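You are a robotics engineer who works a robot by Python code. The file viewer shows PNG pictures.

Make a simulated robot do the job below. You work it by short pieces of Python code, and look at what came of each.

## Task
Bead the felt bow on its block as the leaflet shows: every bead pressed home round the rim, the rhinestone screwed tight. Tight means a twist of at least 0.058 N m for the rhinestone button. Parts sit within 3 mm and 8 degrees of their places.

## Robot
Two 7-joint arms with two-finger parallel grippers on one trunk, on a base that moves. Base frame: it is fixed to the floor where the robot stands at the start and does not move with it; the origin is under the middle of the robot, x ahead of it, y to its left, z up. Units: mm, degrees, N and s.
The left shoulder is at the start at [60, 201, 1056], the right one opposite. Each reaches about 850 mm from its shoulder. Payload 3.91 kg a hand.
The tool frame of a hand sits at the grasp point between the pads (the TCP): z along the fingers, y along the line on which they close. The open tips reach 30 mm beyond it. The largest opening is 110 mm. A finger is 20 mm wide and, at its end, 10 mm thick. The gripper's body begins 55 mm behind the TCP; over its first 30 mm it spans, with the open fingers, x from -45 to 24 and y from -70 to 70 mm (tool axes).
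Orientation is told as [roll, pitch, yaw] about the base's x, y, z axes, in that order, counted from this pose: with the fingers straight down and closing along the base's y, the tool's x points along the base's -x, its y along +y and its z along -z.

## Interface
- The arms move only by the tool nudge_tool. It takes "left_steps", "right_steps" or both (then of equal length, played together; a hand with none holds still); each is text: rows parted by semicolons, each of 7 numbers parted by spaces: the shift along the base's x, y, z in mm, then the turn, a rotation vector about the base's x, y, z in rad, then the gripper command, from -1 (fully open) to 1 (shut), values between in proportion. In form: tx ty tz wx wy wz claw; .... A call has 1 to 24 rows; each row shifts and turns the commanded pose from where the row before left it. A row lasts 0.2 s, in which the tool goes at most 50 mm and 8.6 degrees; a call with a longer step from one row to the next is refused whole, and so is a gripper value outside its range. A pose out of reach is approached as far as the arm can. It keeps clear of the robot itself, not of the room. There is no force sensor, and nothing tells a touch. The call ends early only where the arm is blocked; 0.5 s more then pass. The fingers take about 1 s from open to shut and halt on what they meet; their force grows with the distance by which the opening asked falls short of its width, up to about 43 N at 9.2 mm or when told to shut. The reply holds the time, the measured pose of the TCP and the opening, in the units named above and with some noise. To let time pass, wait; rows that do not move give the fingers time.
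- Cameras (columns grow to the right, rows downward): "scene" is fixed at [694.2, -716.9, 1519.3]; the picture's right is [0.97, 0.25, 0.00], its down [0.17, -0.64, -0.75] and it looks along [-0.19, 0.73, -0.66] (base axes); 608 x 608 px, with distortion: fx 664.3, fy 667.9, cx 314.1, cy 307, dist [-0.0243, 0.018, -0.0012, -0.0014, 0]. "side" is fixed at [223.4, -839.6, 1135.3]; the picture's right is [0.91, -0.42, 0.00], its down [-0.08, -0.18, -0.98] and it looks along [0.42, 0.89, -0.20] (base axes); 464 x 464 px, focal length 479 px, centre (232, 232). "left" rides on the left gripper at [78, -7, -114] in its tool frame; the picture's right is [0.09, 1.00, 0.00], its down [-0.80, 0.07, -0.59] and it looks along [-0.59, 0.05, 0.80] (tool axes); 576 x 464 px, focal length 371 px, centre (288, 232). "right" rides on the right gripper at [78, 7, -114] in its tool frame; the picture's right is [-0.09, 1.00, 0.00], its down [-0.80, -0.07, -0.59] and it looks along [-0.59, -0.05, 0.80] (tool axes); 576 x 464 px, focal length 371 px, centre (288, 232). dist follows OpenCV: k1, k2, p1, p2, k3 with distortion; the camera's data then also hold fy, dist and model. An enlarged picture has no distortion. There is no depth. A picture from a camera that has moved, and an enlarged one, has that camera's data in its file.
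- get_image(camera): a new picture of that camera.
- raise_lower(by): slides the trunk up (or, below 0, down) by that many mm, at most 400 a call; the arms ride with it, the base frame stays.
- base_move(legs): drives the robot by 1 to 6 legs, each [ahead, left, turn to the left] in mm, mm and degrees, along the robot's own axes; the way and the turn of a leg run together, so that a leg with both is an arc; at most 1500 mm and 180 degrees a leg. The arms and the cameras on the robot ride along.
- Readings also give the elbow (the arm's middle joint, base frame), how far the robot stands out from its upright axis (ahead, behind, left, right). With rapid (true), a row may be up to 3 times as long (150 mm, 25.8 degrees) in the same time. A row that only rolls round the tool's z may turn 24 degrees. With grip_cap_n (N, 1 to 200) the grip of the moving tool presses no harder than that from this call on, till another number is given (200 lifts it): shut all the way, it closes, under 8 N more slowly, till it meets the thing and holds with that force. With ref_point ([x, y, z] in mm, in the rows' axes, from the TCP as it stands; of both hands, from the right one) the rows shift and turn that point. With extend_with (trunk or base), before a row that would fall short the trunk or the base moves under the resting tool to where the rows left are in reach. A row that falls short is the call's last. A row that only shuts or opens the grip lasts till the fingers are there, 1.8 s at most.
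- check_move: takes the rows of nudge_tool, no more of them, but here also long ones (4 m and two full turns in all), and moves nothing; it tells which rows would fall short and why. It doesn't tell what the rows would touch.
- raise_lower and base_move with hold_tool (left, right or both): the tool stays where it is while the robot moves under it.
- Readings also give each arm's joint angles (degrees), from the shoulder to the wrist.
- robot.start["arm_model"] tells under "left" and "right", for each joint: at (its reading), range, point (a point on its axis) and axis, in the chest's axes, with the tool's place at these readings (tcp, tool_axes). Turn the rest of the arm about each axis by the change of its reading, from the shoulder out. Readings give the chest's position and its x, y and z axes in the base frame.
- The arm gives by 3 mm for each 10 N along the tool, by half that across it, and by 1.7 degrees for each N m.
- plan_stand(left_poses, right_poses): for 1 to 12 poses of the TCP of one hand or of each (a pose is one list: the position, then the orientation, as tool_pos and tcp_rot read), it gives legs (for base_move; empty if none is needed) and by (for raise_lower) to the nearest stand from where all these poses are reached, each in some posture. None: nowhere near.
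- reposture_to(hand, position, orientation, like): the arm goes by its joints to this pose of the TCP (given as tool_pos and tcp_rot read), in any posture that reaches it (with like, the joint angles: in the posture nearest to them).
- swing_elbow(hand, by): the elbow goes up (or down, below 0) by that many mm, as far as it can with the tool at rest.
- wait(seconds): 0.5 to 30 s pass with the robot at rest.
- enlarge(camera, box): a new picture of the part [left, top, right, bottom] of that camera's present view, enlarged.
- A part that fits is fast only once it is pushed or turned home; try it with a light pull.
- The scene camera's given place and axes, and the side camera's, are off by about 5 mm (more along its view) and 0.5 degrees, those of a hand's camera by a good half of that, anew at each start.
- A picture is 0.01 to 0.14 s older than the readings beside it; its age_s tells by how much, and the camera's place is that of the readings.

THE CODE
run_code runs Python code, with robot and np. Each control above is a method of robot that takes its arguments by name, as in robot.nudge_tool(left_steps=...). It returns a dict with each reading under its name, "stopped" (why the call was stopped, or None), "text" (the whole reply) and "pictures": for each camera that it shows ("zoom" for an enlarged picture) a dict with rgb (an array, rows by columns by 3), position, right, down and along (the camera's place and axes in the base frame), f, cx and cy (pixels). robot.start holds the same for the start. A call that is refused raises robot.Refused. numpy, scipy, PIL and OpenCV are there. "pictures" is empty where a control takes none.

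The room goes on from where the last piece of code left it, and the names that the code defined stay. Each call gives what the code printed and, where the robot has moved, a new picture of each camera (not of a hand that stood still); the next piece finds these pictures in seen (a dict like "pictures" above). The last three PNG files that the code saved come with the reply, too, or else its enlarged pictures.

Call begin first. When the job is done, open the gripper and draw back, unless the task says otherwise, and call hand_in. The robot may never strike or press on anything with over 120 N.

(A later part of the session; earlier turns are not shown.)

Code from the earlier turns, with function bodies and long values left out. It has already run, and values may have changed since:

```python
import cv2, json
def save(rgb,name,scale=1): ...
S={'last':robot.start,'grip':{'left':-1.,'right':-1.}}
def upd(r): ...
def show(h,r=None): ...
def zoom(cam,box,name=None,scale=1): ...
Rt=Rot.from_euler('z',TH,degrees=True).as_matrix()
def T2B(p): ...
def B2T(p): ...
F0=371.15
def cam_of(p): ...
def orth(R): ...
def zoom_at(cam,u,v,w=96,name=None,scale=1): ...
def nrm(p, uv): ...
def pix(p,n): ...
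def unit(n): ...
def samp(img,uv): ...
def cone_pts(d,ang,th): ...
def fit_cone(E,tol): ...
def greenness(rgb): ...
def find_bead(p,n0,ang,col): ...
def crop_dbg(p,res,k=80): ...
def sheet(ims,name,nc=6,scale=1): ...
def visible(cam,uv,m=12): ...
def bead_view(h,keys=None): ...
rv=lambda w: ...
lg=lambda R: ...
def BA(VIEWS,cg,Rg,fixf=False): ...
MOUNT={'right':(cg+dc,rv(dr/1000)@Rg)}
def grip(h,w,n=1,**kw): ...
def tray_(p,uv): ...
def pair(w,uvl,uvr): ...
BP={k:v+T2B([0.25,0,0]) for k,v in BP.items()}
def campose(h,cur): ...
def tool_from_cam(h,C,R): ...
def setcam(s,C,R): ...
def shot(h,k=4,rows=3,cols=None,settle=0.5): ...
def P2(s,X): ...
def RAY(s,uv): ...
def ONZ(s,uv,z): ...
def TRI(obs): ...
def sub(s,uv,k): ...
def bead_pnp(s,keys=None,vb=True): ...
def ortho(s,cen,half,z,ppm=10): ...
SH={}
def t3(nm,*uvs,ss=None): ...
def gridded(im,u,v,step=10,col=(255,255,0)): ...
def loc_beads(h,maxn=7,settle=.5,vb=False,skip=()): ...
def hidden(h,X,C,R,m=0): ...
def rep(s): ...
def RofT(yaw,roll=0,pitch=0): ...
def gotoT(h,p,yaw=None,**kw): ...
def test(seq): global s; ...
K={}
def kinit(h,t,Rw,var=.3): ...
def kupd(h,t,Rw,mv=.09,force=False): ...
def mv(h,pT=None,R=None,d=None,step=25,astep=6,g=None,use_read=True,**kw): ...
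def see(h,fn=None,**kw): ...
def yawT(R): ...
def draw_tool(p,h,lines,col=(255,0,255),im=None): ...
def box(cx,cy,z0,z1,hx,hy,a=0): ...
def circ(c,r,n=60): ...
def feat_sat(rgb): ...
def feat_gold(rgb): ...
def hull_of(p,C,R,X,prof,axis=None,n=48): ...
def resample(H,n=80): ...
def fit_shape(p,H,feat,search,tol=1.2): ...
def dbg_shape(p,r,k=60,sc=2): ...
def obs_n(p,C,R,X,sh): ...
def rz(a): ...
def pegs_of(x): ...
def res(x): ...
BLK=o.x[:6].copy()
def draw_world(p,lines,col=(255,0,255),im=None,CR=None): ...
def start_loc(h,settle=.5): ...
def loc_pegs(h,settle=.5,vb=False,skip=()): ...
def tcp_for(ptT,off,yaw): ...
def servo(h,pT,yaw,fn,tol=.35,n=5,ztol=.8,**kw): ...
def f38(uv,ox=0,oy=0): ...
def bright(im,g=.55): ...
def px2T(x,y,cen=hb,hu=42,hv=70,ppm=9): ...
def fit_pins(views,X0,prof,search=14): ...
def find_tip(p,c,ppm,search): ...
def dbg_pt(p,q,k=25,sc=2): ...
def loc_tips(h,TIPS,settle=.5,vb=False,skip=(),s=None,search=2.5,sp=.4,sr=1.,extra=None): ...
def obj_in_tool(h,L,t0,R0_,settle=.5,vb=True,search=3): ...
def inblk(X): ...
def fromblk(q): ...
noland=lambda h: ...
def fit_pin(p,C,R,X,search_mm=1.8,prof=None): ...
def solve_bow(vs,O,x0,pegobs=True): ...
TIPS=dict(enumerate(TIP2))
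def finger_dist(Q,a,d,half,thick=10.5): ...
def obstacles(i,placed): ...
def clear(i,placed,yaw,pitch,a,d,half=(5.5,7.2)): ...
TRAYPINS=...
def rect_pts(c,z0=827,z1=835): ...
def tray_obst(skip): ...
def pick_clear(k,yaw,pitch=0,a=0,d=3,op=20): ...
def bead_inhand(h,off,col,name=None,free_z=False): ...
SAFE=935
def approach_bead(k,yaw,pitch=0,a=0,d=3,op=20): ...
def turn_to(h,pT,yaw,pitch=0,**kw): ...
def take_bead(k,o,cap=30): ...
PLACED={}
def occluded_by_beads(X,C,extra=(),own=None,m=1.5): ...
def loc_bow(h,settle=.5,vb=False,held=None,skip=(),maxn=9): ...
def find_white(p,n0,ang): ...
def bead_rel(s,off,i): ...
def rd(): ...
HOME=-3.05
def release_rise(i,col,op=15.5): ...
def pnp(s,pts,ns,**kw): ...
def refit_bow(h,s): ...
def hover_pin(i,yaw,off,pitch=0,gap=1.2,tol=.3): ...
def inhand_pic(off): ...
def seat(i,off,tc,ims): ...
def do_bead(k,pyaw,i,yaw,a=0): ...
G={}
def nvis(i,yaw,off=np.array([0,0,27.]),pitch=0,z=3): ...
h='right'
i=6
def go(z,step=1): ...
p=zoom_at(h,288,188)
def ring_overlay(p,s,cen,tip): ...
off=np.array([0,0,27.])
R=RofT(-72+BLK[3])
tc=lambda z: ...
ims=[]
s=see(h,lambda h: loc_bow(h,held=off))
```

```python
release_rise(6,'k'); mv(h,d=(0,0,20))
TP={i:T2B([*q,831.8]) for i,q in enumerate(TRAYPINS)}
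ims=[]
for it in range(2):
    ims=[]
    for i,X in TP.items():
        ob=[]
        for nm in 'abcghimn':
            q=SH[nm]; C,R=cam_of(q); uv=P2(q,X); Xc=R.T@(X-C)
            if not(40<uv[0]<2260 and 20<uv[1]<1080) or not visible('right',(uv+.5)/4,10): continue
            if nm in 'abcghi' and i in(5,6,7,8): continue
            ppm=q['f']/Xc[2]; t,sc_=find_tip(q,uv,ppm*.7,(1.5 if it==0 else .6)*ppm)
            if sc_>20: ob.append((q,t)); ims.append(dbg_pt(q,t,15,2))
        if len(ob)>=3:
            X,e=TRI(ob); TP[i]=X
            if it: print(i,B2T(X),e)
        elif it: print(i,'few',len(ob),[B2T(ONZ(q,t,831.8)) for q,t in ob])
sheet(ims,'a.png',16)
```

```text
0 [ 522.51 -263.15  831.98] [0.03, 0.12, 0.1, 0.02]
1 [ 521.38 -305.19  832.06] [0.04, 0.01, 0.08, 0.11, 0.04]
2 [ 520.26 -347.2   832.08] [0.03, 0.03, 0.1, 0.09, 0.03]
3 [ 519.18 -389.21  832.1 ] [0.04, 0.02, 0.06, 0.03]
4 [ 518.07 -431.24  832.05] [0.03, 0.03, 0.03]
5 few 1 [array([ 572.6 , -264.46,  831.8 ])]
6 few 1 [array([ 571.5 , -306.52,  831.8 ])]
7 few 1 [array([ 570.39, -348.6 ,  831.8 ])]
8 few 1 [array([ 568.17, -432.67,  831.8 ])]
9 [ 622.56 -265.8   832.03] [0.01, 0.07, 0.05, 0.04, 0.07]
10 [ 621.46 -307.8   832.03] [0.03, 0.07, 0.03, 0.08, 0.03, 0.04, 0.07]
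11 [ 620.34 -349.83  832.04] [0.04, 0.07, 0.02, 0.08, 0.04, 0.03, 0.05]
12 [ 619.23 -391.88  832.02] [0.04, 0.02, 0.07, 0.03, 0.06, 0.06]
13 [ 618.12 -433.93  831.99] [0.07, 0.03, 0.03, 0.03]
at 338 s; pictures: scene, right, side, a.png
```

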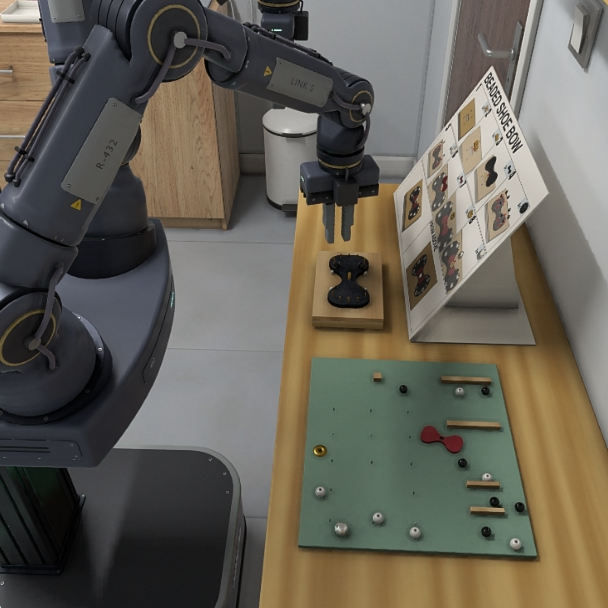

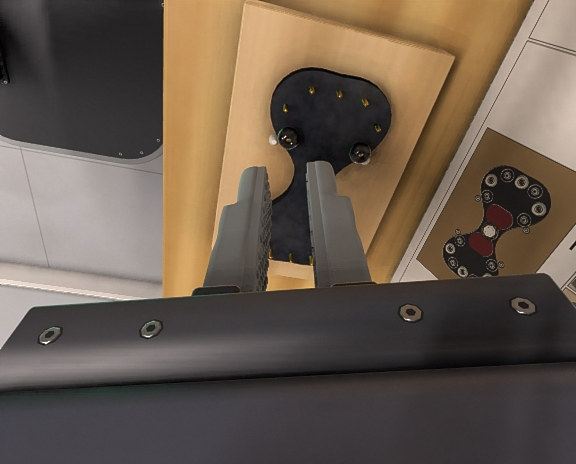

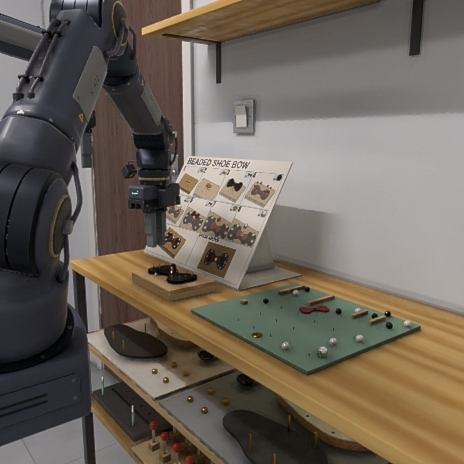

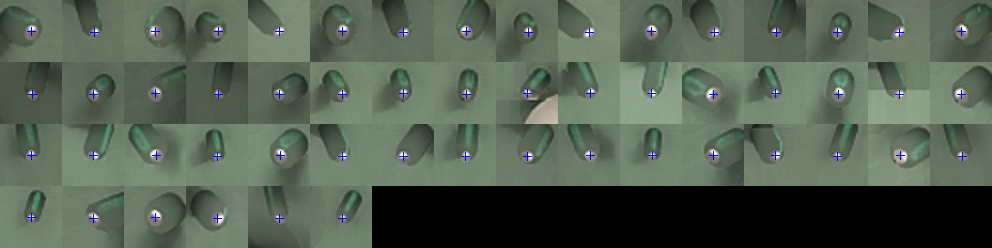

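```python
for i,(a_,b_) in {5:(0,9),6:(1,10),7:(2,11),8:(4,13)}.items(): TP[i]=(TP[a_]+TP[b_])/2
def loc_beads(h,maxn=5,settle=.5,vb=False,skip=(),target=None,maxp=5):
    s=start_loc(h,settle); C,R=s['prior']; cand=[]; pts=[];ns=[];used=[]
    for k,X in BP.items():
        Xc=R.T@(X-C)
        if Xc[2]<50 or k in skip: continue
        uv=Xc[:2]/Xc[2]*F0+[288,232]; m=6*F0/Xc[2]+6
        if m<uv[0]<576-m and m<uv[1]<275-m and not hidden(h,X,C,R,7 if k!=target else 4): cand.append((np.linalg.norm(Xc),k,Xc,uv))
    for _,k,Xc,uv in sorted(cand,key=lambda c:c[0])[:maxn]:
        res=find_bead(zoom_at(h,*uv),Xc[:2]/Xc[2],6/np.linalg.norm(Xc),k[0])
        if res and res['frac']>.6 and abs(np.sin(res['ang'])*np.linalg.norm(Xc)-5.87)<.3: pts.append(BP[k]);ns.append(res['n']);used.append(k)
    cand=[]
    for k,X in TP.items():
        Xc=R.T@(X-C)
        if Xc[2]<50: continue
        uv=Xc[:2]/Xc[2]*F0+[288,232]
        if 10<uv[0]<566 and 10<uv[1]<262 and not hidden(h,X,C,R,3) and all(np.linalg.norm(np.cross(B-C,X-C))/np.linalg.norm(X-C)>9.5 for B in BP.values()): cand.append((np.linalg.norm(Xc),k,Xc,uv))
    for _,k,Xc,uv in sorted(cand,key=lambda c:c[0])[:maxp]:
        p=zoom_at(h,*uv); ppm=p['f']/Xc[2]; t,sc_=find_tip(p,pix(p,Xc[:2]/Xc[2]),ppm*.7,1.8*ppm)
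        if sc_>25: pts.append(TP[k]);ns.append(nrm(p,t));used.append(k)
    s['err']=9
    if pts:
        x,e=pnp(s,pts,ns,sig=.07); s['err']=np.abs(e).max()
        if vb or s['err']>.5: print('  pnp',used,x,'err',np.abs(e).max(1).round(2))
    s['used']=used; s['t'],s['Rw']=tool_from_cam(h,*cam_of(s)); return s
def approach_bead(k,yaw,pitch=0,a=0,d=3,op=20,ytol=.25):
    h='right'; cl=pick_clear(k,yaw,pitch,a,d,op); print(k,'clearance',round(cl,2)); assert cl>.7
    R=RofT(yaw,0,pitch); off=np.array([a,0,30-d]); tcp=B2T(BP[k])-Rt.T@R@off
    if B2T(K[h]['p'])[2]<SAFE-1: mv(h,d=(0,0,SAFE-B2T(K[h]['p'])[2]),step=15)
    turn_to(h,[tcp[0],tcp[1],SAFE],yaw,pitch,g=1-2*op/110)
    mv(h,tcp+[0,0,30],R,step=15); s=see(h,target=k)
    mv(h,tcp+[0,0,12],R,step=8); s=see(h,target=k); print('  hover err',B2T(s['t'])-tcp-[0,0,12],s['used'])
    for n_ in range(6):
        mv(h,tcp,R,step=4); s=see(h,target=k); o=s['Rw'].T@(BP[k]-s['t']); print('  bead in tool',o,s['used'],round(s['err'],2))
        if abs(o[1])<ytol+.03*n_ and abs(o[0]-a)<.7 and abs(o[2]-off[2])<.6: break
        mv(h,tcp+[0,0,3],R,step=4); s=see(h,target=k)
    return s,o,R,tcp
def hole_overlay(p,off,axis=np.array([0,0,-1.]),im=None):
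    a=np.cross(axis,[0,1,0]);a/=np.linalg.norm(a);b=np.cross(axis,a); t=np.linspace(0,6.283,50)[:,None]
    return draw_tool(p,'right',[off+axis*z+r*(np.cos(t)*a+np.sin(t)*b) for z,r in[(5.3,2.75)]],col=(0,255,255),im=im)
def take_bead(k,o,cap=30,axis=np.array([0,0,-1.])):
    h='right'
    grip(h,14,2,grip_cap_n=5); grip(h,0,1); upd(robot.wait(seconds=.5)); w0=S['last']['right_width']
    grip(h,0,2,grip_cap_n=cap); upd(robot.wait(seconds=.5)); w=S['last']['right_width']
    del BP[k]
    mv(h,d=(0,0,6),step=3); mv(h,d=(0,0,30),step=15); upd(robot.wait(seconds=.5))
    x,r,f,p,im=bead_inhand(h,np.array([o[0],0,o[2]]),k[0]); print('  width',w0,w,S['last']['right_width'],'lifted',x,round(r,2),round(f,2))
    im=hole_overlay(p,x,axis,im)
    return x,[None,im[80:400,130:450]]
def seat(i,off,R,ims):
    h='right'
    def go(z,step=1):
        mv(h,tc(z),step=step); s=loc_bow(h,held=off); e=bead_rel(s,off,i); print('  z',z,e,'lag',round(e[2]-z,2),len(s['used']),round(s['err'],2),'read',round(rd()[2]-tc(0)[2],1)); return e
    tc=lambda z: B2T(TIPS[i])+[0,0,z]-Rt.T@R@off
    e=go(2.5); assert e[2]-2.5<1.1,'blocked at the tip'
    e=go(-1.5); assert e[2]+1.5<1.5,'blocked on the pin'
    for n_ in range(3):
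        e=go(-7.6); ims.append(inhand_pic(off)); zh=e[2]; assert -4.9<zh<-1.8,'not home'
        mv(h,tc(zh-.2),step=1.5); e=go(round(zh+2.4,1)); rose=e[2]-zh; lifted=rd()[2]-tc(0)[2]-zh; print('  pull: bead rose on its pin by',round(rose,2),'hand by',round(lifted,1)); ims.append(inhand_pic(off))
        mv(h,tc(zh-1.2),step=1); mv(h,tc(zh-.1),step=1)
        if rose<.5: return True
        print('  not fast: letting go and gripping anew'); mv(h,d=(0,0,1)); grip(h,17,2); upd(robot.wait(seconds=1))
        off=np.array([off[0],0,27.]); mv(h,tc(-1),step=1); see(h,lambda h: loc_bow(h,held=off)); mv(h,tc(HOME),step=1); see(h,lambda h: loc_bow(h,held=off)); grip(h,0,1); upd(robot.wait(seconds=.7))
    raise RuntimeError('not fast')
def do_bead(k,pyaw,i,yaw,a=0):
    print('===',k,'->',i)
    s,o,R,tcp=approach_bead(k,pyaw,a=a); assert np.abs(o-[a,0,27]).max()<1.,o
    off,ims=take_bead(k,o); assert 9<S['last']['right_width']<12 and abs(off[0]-a)<1.5
    G['off']=off; G['ims']=ims=[ims[1][10:310,40:280]]
    s,R,tc=hover_pin(i,yaw+BLK[3],off); G['tc']=tc; G['R']=R
    seat(i,off,R,ims); release_rise(i,k[0]); return ims
ims=do_bead('k3',-60,2,-24); sheet(ims,'a.png',5); zoom('side',[140,235,215,310],'c.png',1.5);
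```

```text
=== k3 -> 2
k3 clearance 20.29
  hover err [0.29 0.18 0.51] ['k3', 'w6', 'k4', 5, 0, 6, 1]
  bead in tool [ 0.3   0.33 26.55] ['k3', 'w6', 5, 0, 1] 0.11
  bead in tool [-0.4   0.37 27.21] ['k3', 'w6', 5, 0, 1] 0.09
  bead in tool [ 0.29  0.09 27.4 ] ['k3', 'w6', 5, 0, 1] 0.1
  width 10.8 10.5 10.5 lifted [-0.02 -0.14 27.4 ] 5.91 0.87
  bow moved [-0.52 -0.22  0.35]
  high [-0.39 -0.59 23.62] [2, 3, 4, 5, 7, 8, 9, 11, 12, 13] 0.07
  mid [ 0.08 -0.36 12.47] [3, 4, 5, 7, 11, 12, 13] 0.02
  low [-0.06 -0.48  6.3 ] [3, 4, 5, 7, 11, 12, 13] 0.06 cmd [ 0.04 -0.14  6.36]
  low [-0.23 -0.61  6.5 ] [3, 4, 5, 7, 11, 12, 13] 0.04 cmd [-0.06 -0.12  6.42]
  low [0.21 0.65 5.99] [3, 4, 5, 7, 11, 12, 13] 0.05 cmd [0.05 0.1  6.32]
  low [0.12 0.2  6.35] [3, 4, 5, 7, 12, 13] 0.04 cmd [0.03 0.07 6.39]
  z 2.5 [ 0.03 -0.06  2.78] lag 0.28 6 0.06 read 1.8
  z -1.5 [ 0.57 -0.55 -1.42] lag 0.08 5 0.04 read -2.3
  z -7.6 [ 0.45 -0.82 -4.52] lag 3.08 5 0.14 read -6.0
  z -2.1 [ 0.25 -0.46 -3.47] lag -1.37 5 0.14 read -1.8
  pull: bead rose on its pin by 1.05 hand by 2.8
  not fast: letting go and gripping anew
  z -7.6 [ 0.36 -0.26 -3.9 ] lag 3.7 5 0.11 read -3.8
  z -1.5 [ 0.22 -0.05 -3.29] lag -1.79 5 0.04 read -1.8
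  pull: bead rose on its pin by 0.61 hand by 2.1
  not fast: letting go and gripping anew
  z -7.6 [ 1.13 -0.74 -2.94] lag 4.66 4 0.09 read -2.4
  z -0.5 [ 0.79 -0.11 -0.98] lag -0.48 4 0.16 read -0.4
  pull: bead rose on its pin by 1.96 hand by 2.6
  not fast: letting go and gripping anew
Traceback (most recent call last):
  File "code52", line 73, in <module>
    ims=do_bead('k3',-60,2,-24); sheet(ims,'a.png',5); zoom('side',[140,235,215,310],'c.png',1.5);
  File "code52", line 72, in do_bead
    seat(i,off,R,ims); release_rise(i,k[0]); return ims
    ~~~~^^^^^^^^^^^^^
  File "code52", line 65, in seat
    raise RuntimeError('not fast')
RuntimeError: not fast
at 410 s; pictures: scene, right, side, 1609_zoom.png, 1610_zoom.png, 1611_zoom.png
```

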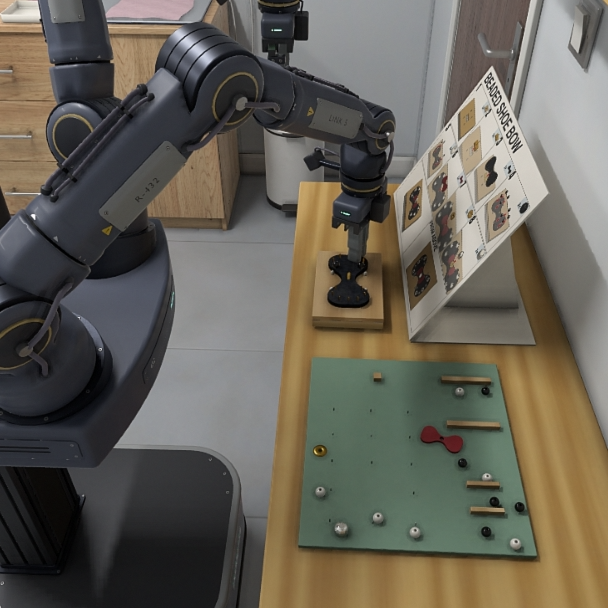

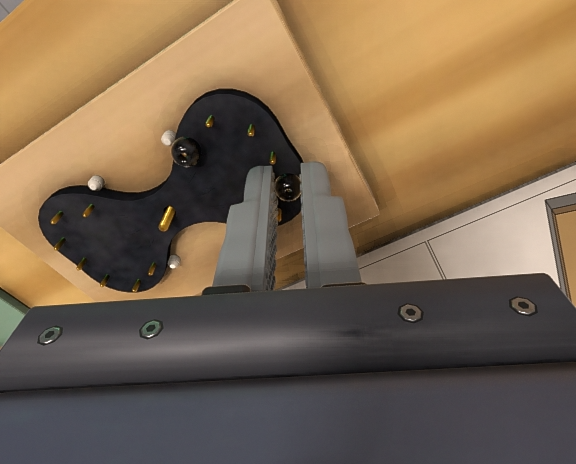

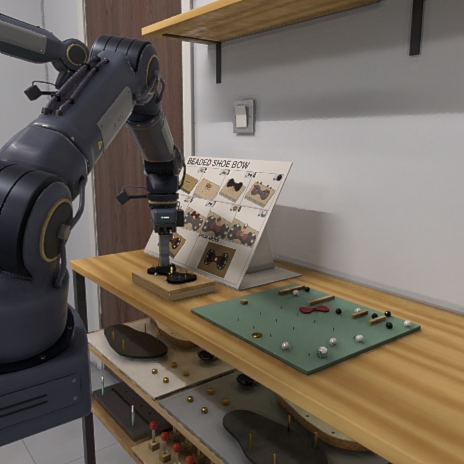

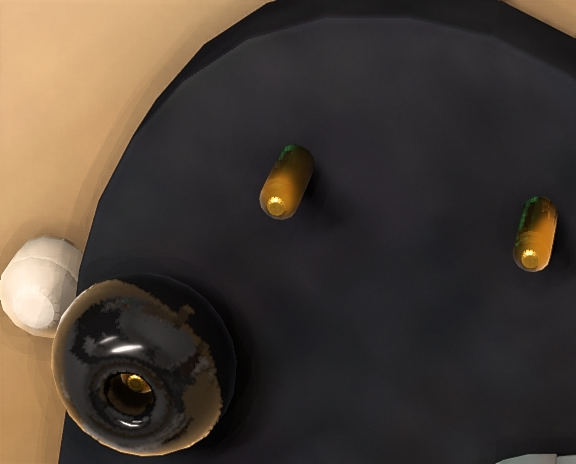

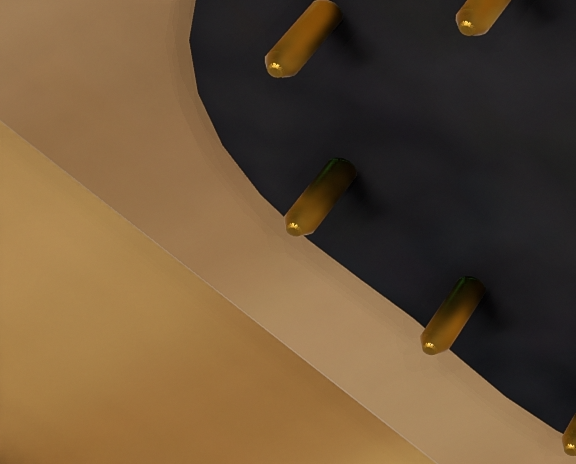

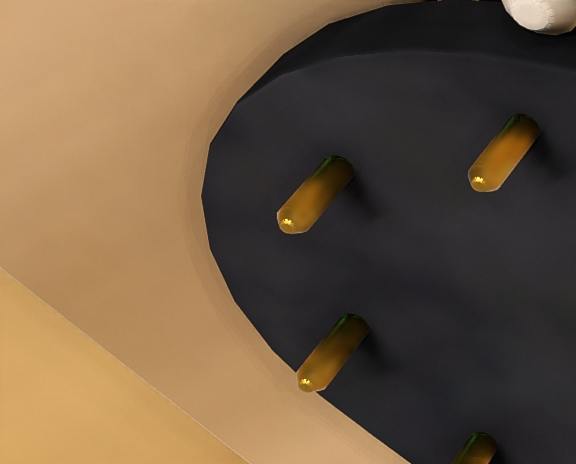

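```python
ims=G['ims']; ims.append(inhand_pic(np.array([0,0,27.]))); sheet(ims,'a.png',4,1.4); zoom('side',[140,235,215,310],'c.png',1.5); show('right')
```

```text
right t 409.9 [534.8, 171.1, 885.0] [0.0, 0.1, -12.9] w 10.6 stopped: None
at 410 s; pictures: a.png, c.png
```

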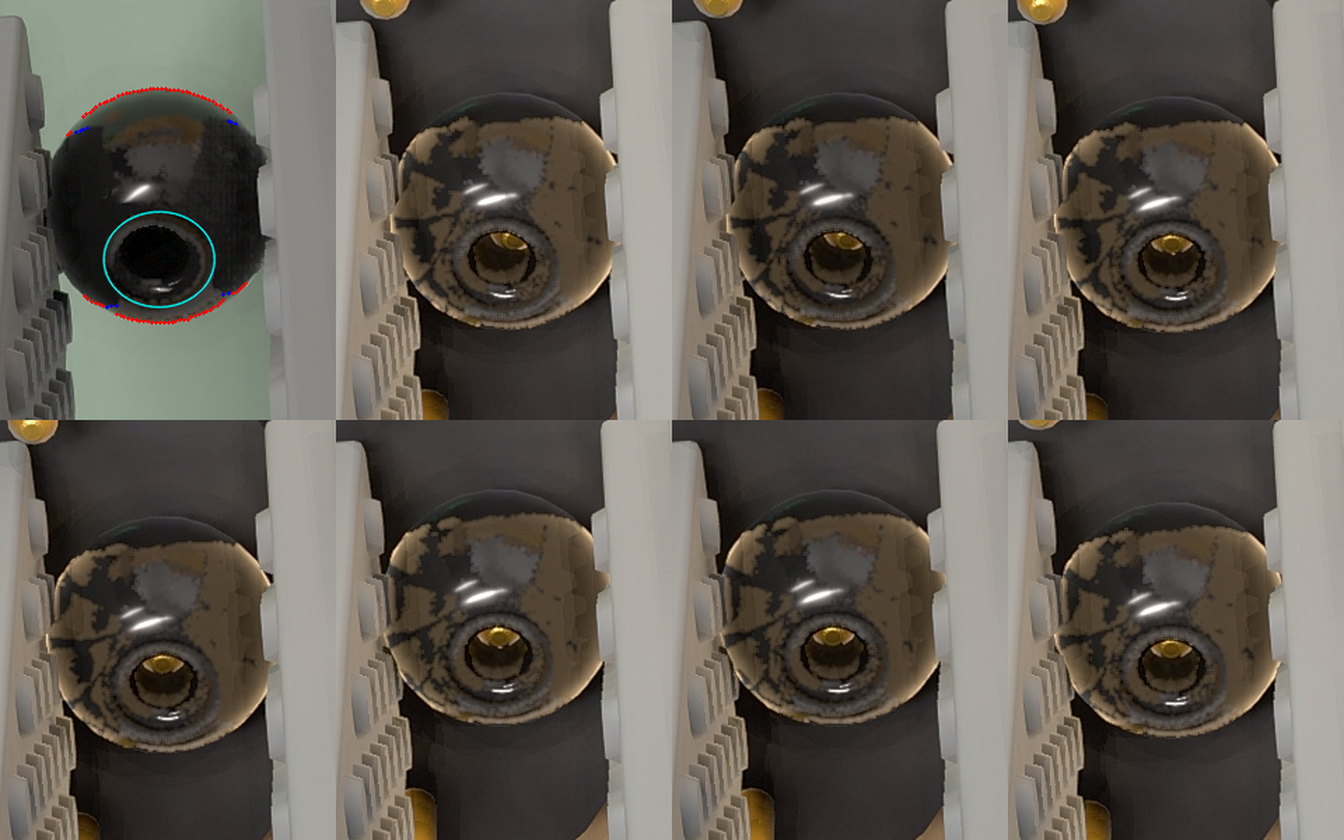

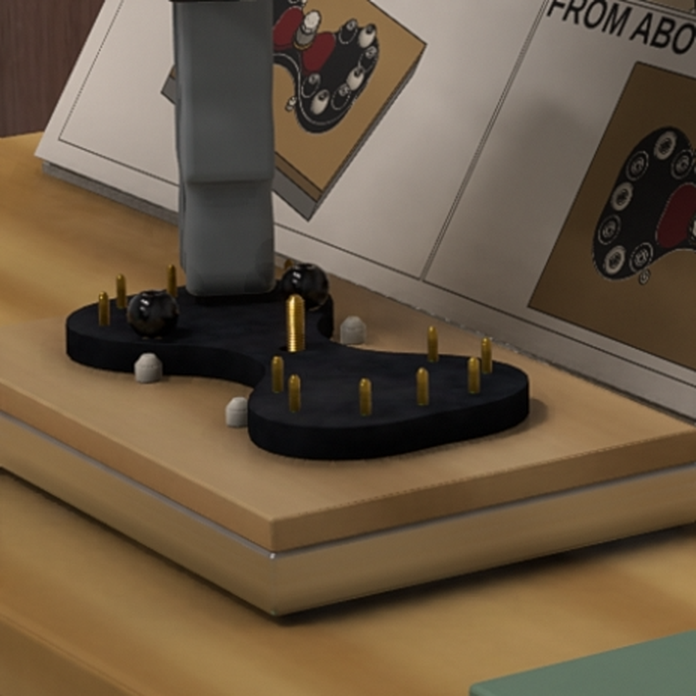

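```python
def tip_gold(im):
    a=im.astype(float); m=(a[...,0]>140)&(a[...,0]-a[...,2]>95)&(a[...,1]>95)
    Y,X=np.mgrid[:m.shape[0],:m.shape[1]]; m&=np.hypot(X-118,Y-175)<38
    return int(m.sum()),(round(float(Y[m].mean()),1) if m.any() else None)
print([tip_gold(i) for i in ims[1:]])
off=np.array([0,0,27.]); R=G['R']; i=2; tc=lambda z: B2T(TIPS[i])+[0,0,z]-Rt.T@R@off; ims=[]
for z in (-6.5,-3.2,-.5,-4.2,-3.2):
    mv(h,tc(z),step=1); upd(robot.wait(seconds=.5)); ims.append(inhand_pic(off)); print(z,round(rd()[2]-tc(0)[2],1),tip_gold(ims[-1]))
    if z==-.5: zoom('side',[140,235,215,310],'c.png',1.5)
sheet(ims,'a.png',5)
release_rise(2,'k')
```

```text
[(2, 168.5), (1, 168.0), (4, 170.2), (2, 170.0), (15, 150.1), (9, 149.9), (6, 159.5)]
-6.5 -2.6 (5, 159.2)
-3.2 -2.4 (6, 159.3)
-0.5 0.2 (9, 159.2)
-4.2 -2.7 (5, 159.2)
-3.2 -2.6 (4, 159.2)
at 420 s; pictures: scene, right, side, c.png, a.png
```

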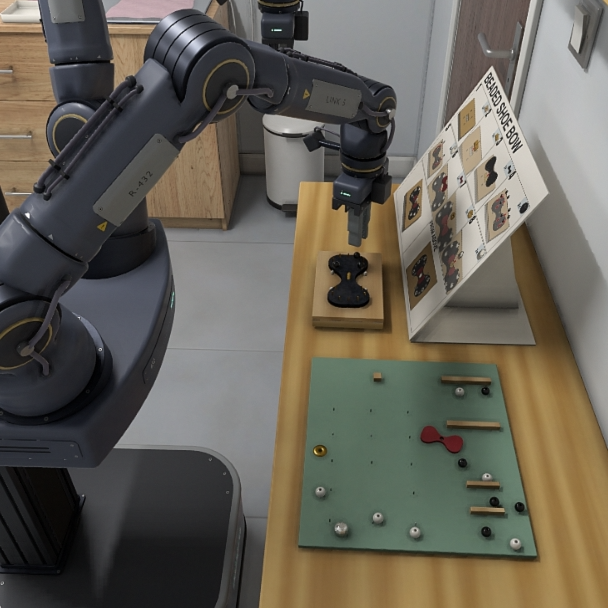

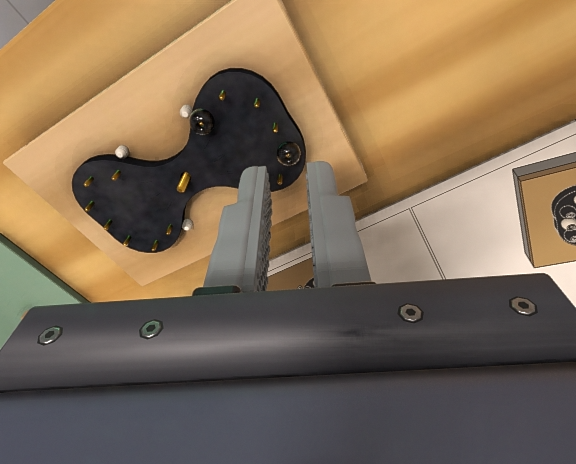

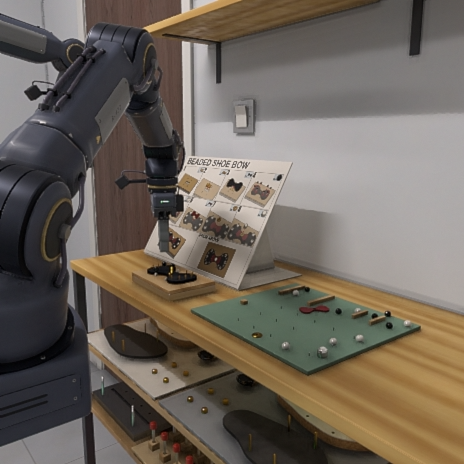

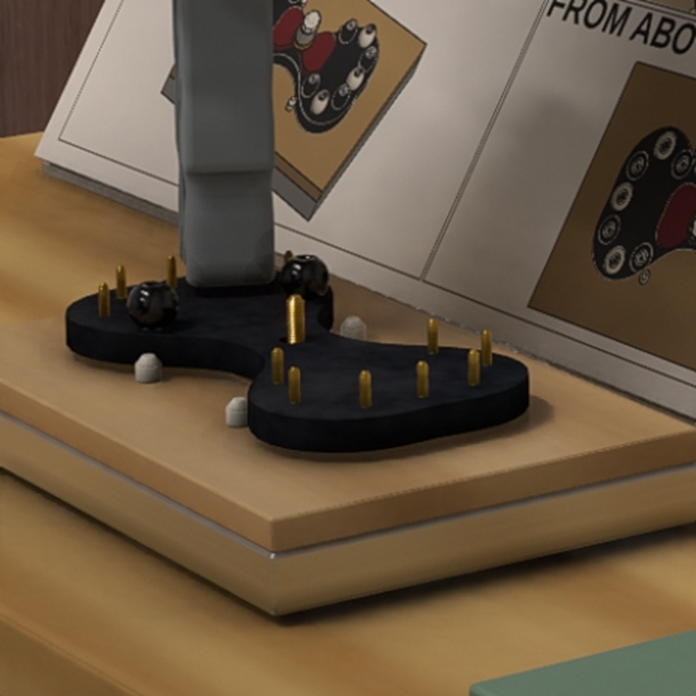

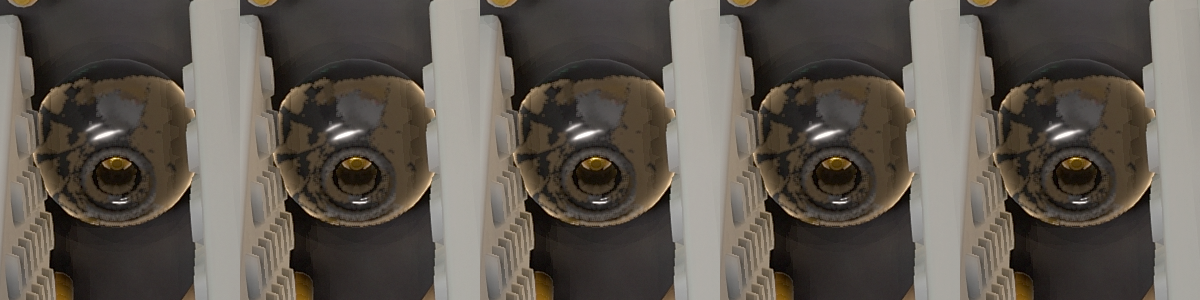

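```python
def tip_gold(im):
    a=im.astype(float); w=np.clip(a[...,1]-a[...,2]-45,0,None)
    Y,X=np.mgrid[:w.shape[0],:w.shape[1]]; w*=np.hypot(X-118,Y-175)<36
    return int(w.sum()),(round(float((Y*w).sum()/w.sum()),1) if w.sum()>0 else -1)
print([tip_gold(i) for i in G['ims'][1:]])
def take_bead(k,o,cap=30,axis=np.array([0,0,-1.])):
    h='right'; X=BP.pop(k)
    grip(h,14,2,grip_cap_n=5); grip(h,0,1); upd(robot.wait(seconds=.5)); w0=S['last']['right_width']
    grip(h,0,2,grip_cap_n=cap); s=loc_beads(h); w=S['last']['right_width']; o2=s['Rw'].T@(X-s['t']); print('  after closing: old bead place in tool',o2,s['used'],round(s['err'],2))
    if len(s['used'])>=3 and s['err']<.4: o=o2
    mv(h,d=(0,0,6),step=3); mv(h,d=(0,0,30),step=15); upd(robot.wait(seconds=.5))
    x,r,f,p,im=bead_inhand(h,np.array([o[0],0,o[2]]),k[0]); print('  width',w0,w,S['last']['right_width'],'lifted',x,round(r,3),round(f,2))
    im=hole_overlay(p,x,axis,im)
    return x,[None,im[80:400,130:450]]
def seat(i,off,R,ims):
    h='right'
    def go(z,step=1):
        mv(h,tc(z),step=step); s=loc_bow(h,held=off); e=bead_rel(s,off,i); print('  z',z,e,'lag',round(e[2]-z,2),len(s['used']),round(s['err'],2),'read',round(rd()[2]-tc(0)[2],1)); return e
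    tc=lambda z: B2T(TIPS[i])+[0,0,z]-Rt.T@R@off
    e=go(2.5); assert e[2]-2.5<1.1,'blocked at the tip'
    e=go(-1.5); assert e[2]+1.5<1.5,'blocked on the pin'
    for n_ in range(2):
        e=go(-7.8); zh=e[2]; assert -4.9<zh<-1.8,'not home'
        mv(h,tc(zh-.7),step=1.5); upd(robot.wait(seconds=.5)); ims.append(inhand_pic(off)); g0=tip_gold(ims[-1]); z0=rd()[2]
        mv(h,tc(zh+2.6),step=1); upd(robot.wait(seconds=.5)); ims.append(inhand_pic(off)); g1=tip_gold(ims[-1]); print('  pull: hand rose',round(rd()[2]-z0,1),'tip in hole',g0,'->',g1)
        mv(h,tc(zh-1.2),step=1); mv(h,tc(zh-.1),step=1)
        if g0[0]>800 and g1[0]>.6*g0[0] and abs(g1[1]-g0[1])<2: return True
        if n_: break
        print('  not sure: letting go and gripping anew'); mv(h,d=(0,0,1)); grip(h,17,2); upd(robot.wait(seconds=1))
        off=np.array([off[0],0,27.]); mv(h,tc(-1),step=1); see(h,lambda h: loc_bow(h,held=off)); mv(h,tc(HOME),step=1); see(h,lambda h: loc_bow(h,held=off)); grip(h,0,1); upd(robot.wait(seconds=.7))
    sheet(ims,'a.png',5); raise RuntimeError('not fast')
ims=do_bead('k5',-80,4,24); sheet(ims,'a.png',5); zoom('side',[140,235,215,310],'c.png',1.5);
```

```text
[(706, 169.9), (538, 169.2), (1601, 171.4), (1325, 171.3), (2555, 151.8), (1720, 151.3), (1655, 161.0)]
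=== k5 -> 4
k5 clearance 10.15
  hover err [ 0.09 -0.16  0.04] ['k5', 10, 11, 7, 12]
  bead in tool [-0.14  0.28 27.01] [10, 11, 7, 12] 0.03
  bead in tool [ 0.49 -0.02 26.8 ] [10, 11, 7, 12] 0.03
  after closing: old bead place in tool [-0.19 -0.23 27.27] [10, 11, 7, 12] 0.04
  width 10.6 10.5 10.5 lifted [-1.07 -0.1  27.27] 5.823 0.65
  (filter reset, off by [2.55 1.26 1.6 ] )
  bow moved [-0.08  0.52  0.77]
  high [ 0.11 -0.18 23.41] [4, 5, 7, 8, 9, 10, 11, 12, 13] 0.07
  mid [-0.83 -0.04 11.57] [5, 7, 8, 9, 10, 11, 12, 13] 0.05
  low [-0.17 -0.08  5.91] [5, 7, 8, 9, 10, 11, 12, 13] 0.07 cmd [-0.06 -0.03  6.23]
  z 2.5 [ 0.4  -0.63  2.44] lag -0.06 6 0.07 read 3.5
  z -1.5 [ 0.69 -0.3  -1.34] lag 0.16 5 0.04 read -1.3
  z -7.8 [ 0.65 -0.05 -4.84] lag 2.96 4 0.04 read -3.9
  pull: hand rose 1.4 tip in hole (325, 174.1) -> (10, 173.3)
  not sure: letting go and gripping anew
  z -7.8 [ 0.84  0.33 -3.66] lag 4.14 5 0.13 read -3.6
  pull: hand rose 2.2 tip in hole (965, 165.3) -> (526, 165.4)
Traceback (most recent call last):
  File "code55", line 33, in <module>
    ims=do_bead('k5',-80,4,24); sheet(ims,'a.png',5); zoom('side',[140,235,215,310],'c.png',1.5);
  File "code52", line 72, in do_bead
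    seat(i,off,R,ims); release_rise(i,k[0]); return ims
    ~~~~^^^^^^^^^^^^^
  File "code55", line 32, in seat
    sheet(ims,'a.png',5); raise RuntimeError('not fast')
                          ^^^^^^^^^^^^^^^^^^^^^^^^^^^^^^
RuntimeError: not fast
at 472 s; pictures: scene, right, side, a.png
```

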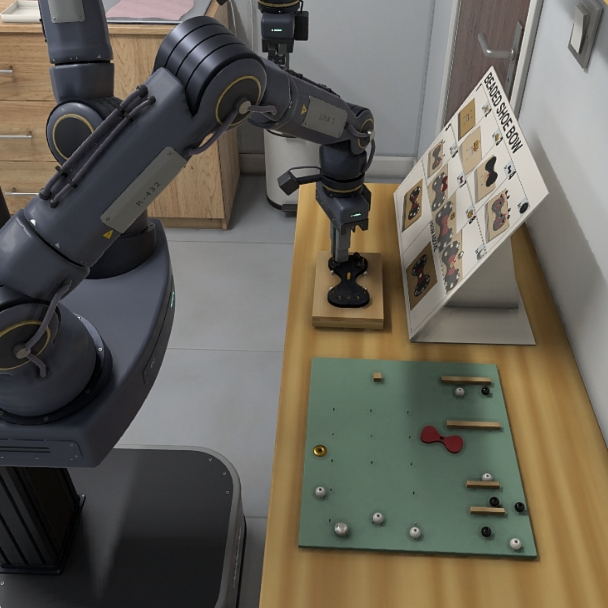

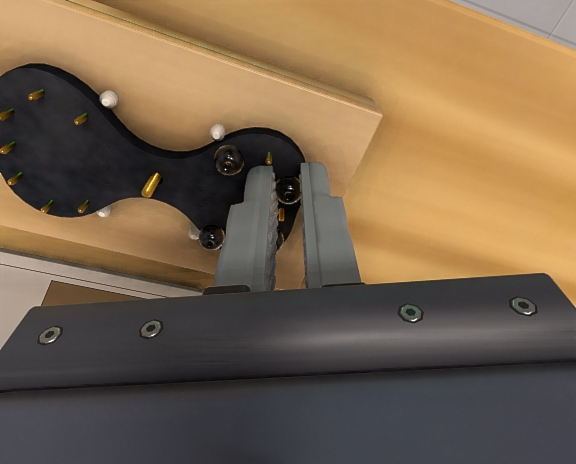

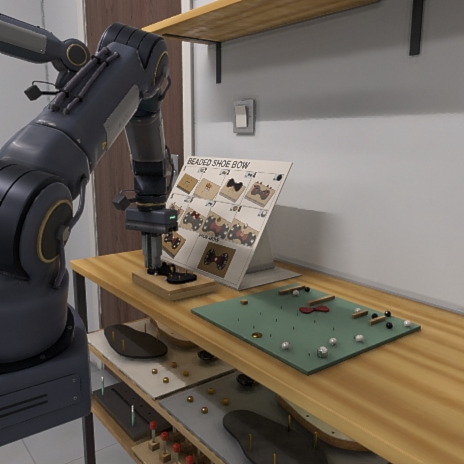

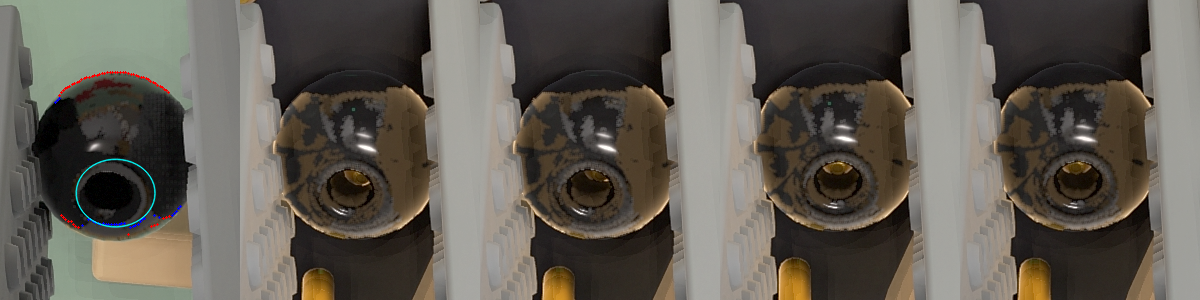

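```python
def pull_pics(h,i,s,keys=None):
    C,R=cam_of(s); out={}
    cand=[(np.linalg.norm(TIPS[j]-TIPS[i]),j,(PLACED[j][1]+[0,0,4] if j in PLACED else TIPS[j]-[0,0,1])) for j in TIPS if j!=i]
    for d_,j,X in sorted(cand,key=lambda c:c[0]):
        Xc=R.T@(X-C); uv=Xc[:2]/Xc[2]*F0+[288,232]
        if 15<uv[0]<560 and 15<uv[1]<262 and not hidden(h,X,C,R,2 if j not in PLACED else 3) and np.linalg.norm(np.cross(TIPS[i]+[0,0,HOME]-C,X-C))/np.linalg.norm(X-C)>7.5:
            out[j]=(uv,Xc[:2]/Xc[2],Xc[2],d_)
        if len(out)==3: break
    return out
def pull_test(h,i,tc,zh,s,ims,off):
    mv(h,tc(zh-.7),step=1.5); upd(robot.wait(seconds=.5)); z0=rd()[2]; spots=pull_pics(h,i,s); ims.append(inhand_pic(off))
    A={j:zoom_at(h,*v[0]) for j,v in spots.items()}
    mv(h,tc(zh+2.8),step=1); upd(robot.wait(seconds=.5)); rose=rd()[2]-z0; ims.append(inhand_pic(off)); sh={}
    for j,v in spots.items():
        B=zoom_at(h,*v[0]); c=pix(A[j],v[1]); k=34
        g=lambda p,k: cv2.getRectSubPix(np.log(p['rgb'][...,:2].astype(np.float32).mean(-1)+10),(2*k+1,2*k+1),(float(c[0]),float(c[1])))
        M=cv2.matchTemplate(g(B,k+26),g(A[j],k),cv2.TM_CCOEFF_NORMED); iy,ix=np.unravel_index(M.argmax(),M.shape)
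        C,R=cam_of(s); X=C+R@np.r_[v[1],1]*v[2]; Xc=R.T@(X-C-[0,0,1]); per=pix(B,Xc[:2]/Xc[2])-c
        sh[j]=(round(float(np.array([ix-26,iy-26])@per/(per@per)),2),round(float(M.max()),2),int(v[3]))
    print('  pull: hand rose',round(rose,1),'neighbours left behind by (mm, match, distance)',sh)
    mv(h,tc(zh-1.2),step=1); mv(h,tc(zh-.1),step=1)
    good=[v[0] for v in sh.values() if v[1]>.85]
    return bool(good) and min(np.abs(good))<.6 and rose>1.2
off=np.array([0,0,27.]); R=G['R']; i=4; tc=lambda z: B2T(TIPS[i])+[0,0,z]-Rt.T@R@off; ims=[]
s=loc_bow(h,held=off); ok=pull_test(h,4,tc,-3.6,s,ims,off); print(ok); sheet(ims,'a.png',5)
if ok: release_rise(4,'k')
```

```text
pull: hand rose 2.6 neighbours left behind by (mm, match, distance) {5: (-0.01, 0.99, 16), 6: (0.1, 0.94, 27), 0: (0.26, 0.94, 44)}
True
at 480 s; pictures: scene, right, side, a.png
```

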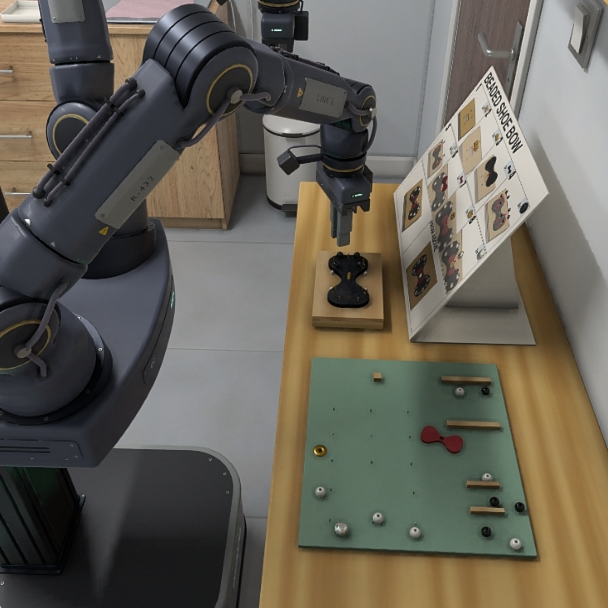

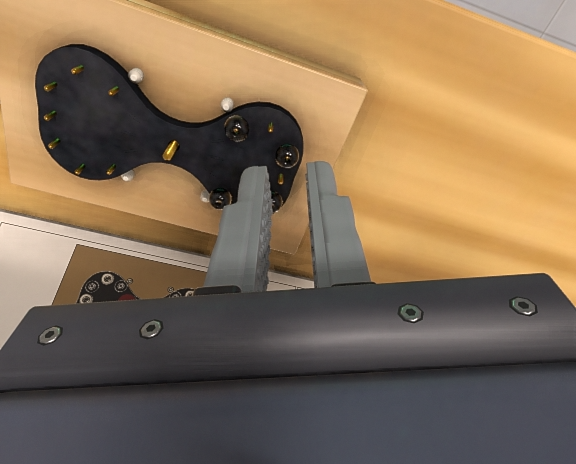

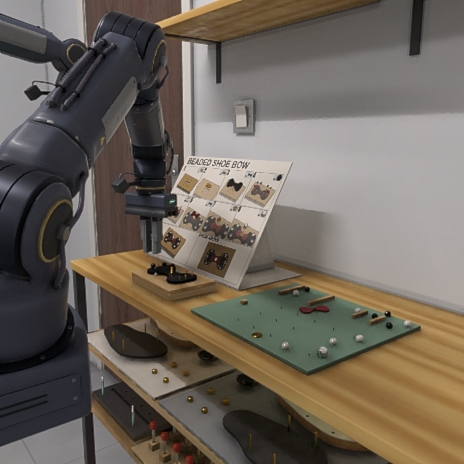

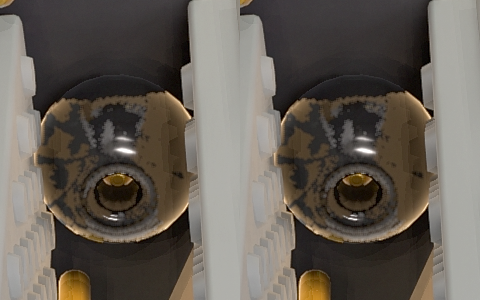

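```python
def ray_fix(x,xknown):
    c=MOUNT['right'][0]; t=(xknown-c[0])/(x[0]-c[0]); return c+(x-c)*t
def take_bead(k,o,cap=30,axis=np.array([0,0,-1.]),log=None):
    h='right'; X=BP.pop(k)
    def rec():
        if log is not None:
            s=loc_beads(h); o2=s['Rw'].T@(X-s['t']); x,r,f,p,im=bead_inhand(h,np.array([o2[0],0,o2[2]]),k[0]); print('   w',S['last']['right_width'],'place',o2,'seen',x,round(r,2),round(f,2),len(s['used'])); log.append(hole_overlay(p,o2,axis,im)[90:390,160:420])
    grip(h,14,2,grip_cap_n=5); rec(); grip(h,0,1); upd(robot.wait(seconds=.5)); w0=S['last']['right_width']; rec()
    grip(h,0,2,grip_cap_n=cap); rec(); s=loc_beads(h); w=S['last']['right_width']; o2=s['Rw'].T@(X-s['t']); print('  after closing: old bead place in tool',o2,s['used'],round(s['err'],2))
    if len(s['used'])>=3 and s['err']<.4: o=o2
    mv(h,d=(0,0,6),step=3); mv(h,d=(0,0,30),step=15); upd(robot.wait(seconds=.5))
    x,r,f,p,im=bead_inhand(h,np.array([o[0],0,o[2]]),k[0]); x2=ray_fix(x,.25*x[0]+.75*o[0]); print('  width',w0,w,S['last']['right_width'],'lifted',x,round(r,3),round(f,2),'->',x2)
    im=hole_overlay(p,x2,axis,im)
    return x2,[None,im[80:400,130:450]]
def seat(i,off,R,ims):
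    h='right'
    def go(z,step=1):
        mv(h,tc(z),step=step); s=loc_bow(h,held=off); e=bead_rel(s,off,i); print('  z',z,e,'lag',round(e[2]-z,2),len(s['used']),round(s['err'],2),'read',round(rd()[2]-tc(0)[2],1)); G['s']=s; return e
    tc=lambda z: B2T(TIPS[i])+[0,0,z]-Rt.T@R@off
    e=go(2.5); assert e[2]-2.5<1.1,'blocked at the tip'
    e=go(-1.5); assert e[2]+1.5<1.5,'blocked on the pin'
    for n_ in range(2):
        e=go(-7.8); zh=e[2]; assert -4.9<zh<-1.5,'not home'
        if pull_test(h,i,tc,zh,G['s'],ims,off): return True
        if n_: break
        print('  not fast: letting go and gripping anew'); mv(h,d=(0,0,1)); grip(h,17,2); upd(robot.wait(seconds=1))
        off=np.array([off[0],0,26.5]); mv(h,tc(-1),step=1); see(h,lambda h: loc_bow(h,held=off)); mv(h,tc(HOME),step=1); see(h,lambda h: loc_bow(h,held=off)); grip(h,0,1); upd(robot.wait(seconds=.7))
    sheet(ims,'a.png',5); raise RuntimeError('not fast')
s,o,R,tcp=approach_bead('k4',88.5); log=[]
off,ims=take_bead('k4',o,log=log); sheet(log+[ims[1][10:310,30:290]],'a.png',4,1.4)
```

```text
k4 clearance 4.96
  hover err [-0.37 -0.42  0.07] ['k4', 'w6']
  bead in tool [ 0.17  0.52 27.09] ['k4', 'w6'] 0.06
  bead in tool [ 0.15  0.43 27.38] ['k4', 'w6'] 0.06
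  bead in tool [ 0.06 -0.02 26.58] ['k4'] 0.01
   w 15.2 place [ 0.05 -0.27 26.88] seen [ 0.16 -0.17 26.88] 5.8 0.84 1
   w 11.3 place [ 0.82 -0.1  26.41] seen [ 0.94  0.2  26.41] 5.91 0.29 1
   w 10.5 place [ 0.25 -0.08 26.63] seen [ 0.66  0.23 26.63] 6.01 0.29 1
  after closing: old bead place in tool [ 0.25 -0.08 26.63] ['w6'] 0.01
  width 11.3 10.5 10.5 lifted [-0.06 -0.05 26.58] 5.835 0.73 -> [ 0.03 -0.04 26.42]
at 501 s; pictures: scene, right, side, a.png
```

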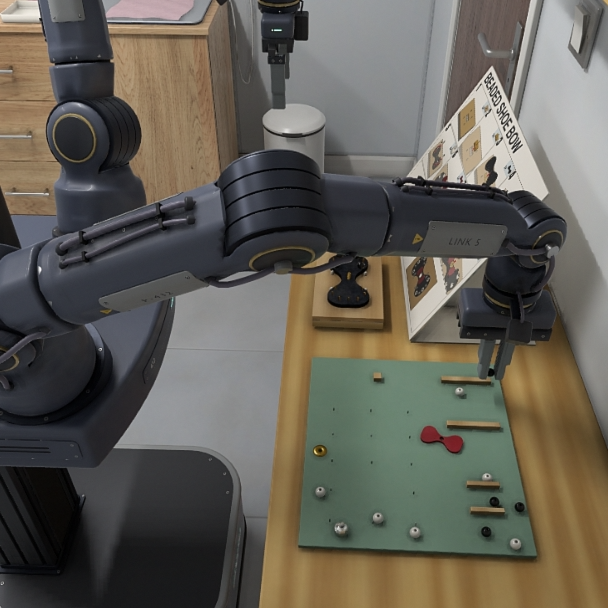

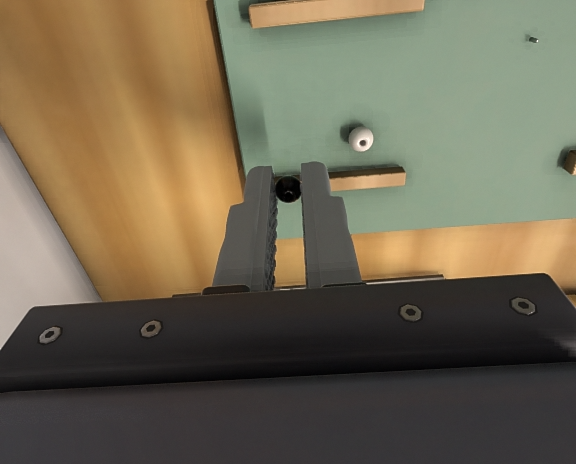

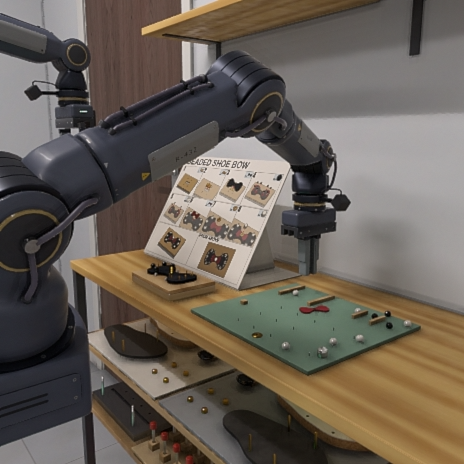

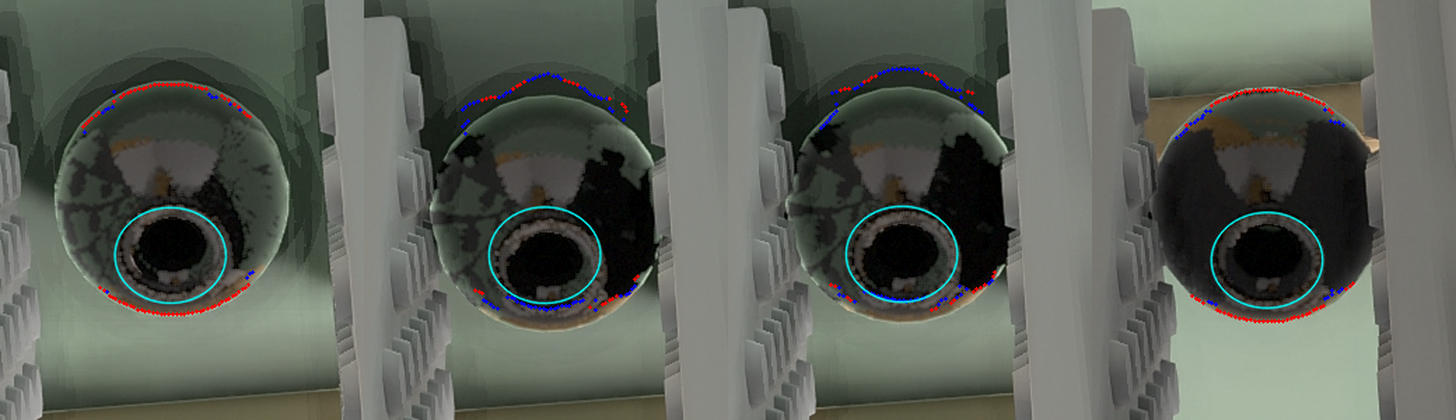

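```python
G['ims']=ims=[ims[1][10:310,40:280]]; G['off']=off
s,R,tc=hover_pin(7,108+BLK[3],off); G['R']=R
seat(7,off,R,ims); release_rise(7,'k'); print(S['last']['right_joint angles'],S['last']['right_elbow'])
ims+=do_bead('k7',10,13,72); sheet(ims,'a.png',6); zoom('side',[140,235,215,310],'c.png',1.5); print(S['last']['right_joint angles'],S['last']['right_elbow'])
```

```text
bow moved [-1.06  0.25 -0.28]
  high [ 0.37 -0.66 24.26] [7, 8, 9, 10, 11, 12, 13] 0.06
  mid [ 0.26  0.09 11.95] [8, 9, 10, 11, 12, 13] 0.05
  low [-0.13 -0.01  6.61] [8, 9, 10, 11, 12, 13] 0.05 cmd [-0.02  0.04  6.47]
  z 2.5 [-0.21 -0.04  2.9 ] lag 0.4 5 0.04 read 1.6
  z -1.5 [-0.22 -0.04 -1.04] lag 0.46 5 0.05 read -0.9
  z -7.8 [-0.01 -0.15 -2.74] lag 5.06 5 0.1 read -3.2
  pull: hand rose 3.0 neighbours left behind by (mm, match, distance) {8: (-0.15, 0.99, 16), 9: (-0.19, 1.0, 27), 10: (-0.2, 0.99, 34)}
[-24.7, 59.1, 18.8, 76.6, -36.1, 64.1, -48.2] [465.1, -175.8, 1261.3]
=== k7 -> 13
k7 clearance 9.43
  hover err [ 0.11  0.44 -0.01] ['k8', 'k6', 'w5', 'w4', 'k7']
  bead in tool [ 0.33  0.45 27.69] ['k8', 'k6', 'w5', 'w4'] 0.09
  bead in tool [-0.51 -0.22 26.88] ['k8', 'k6', 'w5', 'w4', 'k7'] 0.11
  after closing: old bead place in tool [-0.16 -0.3  26.71] ['k8', 'k6', 'w5', 'w4'] 0.07
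  width 10.8 10.4 10.4 lifted [ 0.22 -0.03 26.71] 5.895 0.86 -> [-0.06 -0.06 27.19]
  bow moved [-0.12  0.31  0.48]
  high [ 0.87 -0.02 23.1 ] [8, 9, 10, 11, 12, 13] 0.07
  mid [-0.18 -0.01 11.97] [8, 9, 10, 11, 12] 0.1
  low [-0.34 -0.24  6.19] [8, 9, 10, 11, 12] 0.08 cmd [-0.14 -0.1   6.33]
  low [0.16 0.4  6.48] [8, 9, 10, 11, 12] 0.08 cmd [0.02 0.08 6.42]
  low [-0.17  0.34  6.74] [8, 9, 10, 11, 12] 0.06 cmd [-0.01  0.1   6.47]
  z 2.5 [0.01 0.06 1.89] lag -0.61 5 0.07 read -0.1
  z -1.5 [ 0.02  0.26 -1.67] lag -0.17 5 0.09 read -2.0
  z -7.8 [ 0.38  0.18 -3.49] lag 4.31 5 0.09 read -3.2
  pull: hand rose 1.8 neighbours left behind by (mm, match, distance) {12: (-0.31, 0.98, 16), 11: (0.46, 0.99, 27), 10: (1.28, 0.99, 34)}
[-30.8, 54.5, 12.3, 85.6, -30.7, 58.2, -10.6] [433.2, -172.4, 1289.6]
at 567 s; pictures: scene, right, side, a.png, c.png
```

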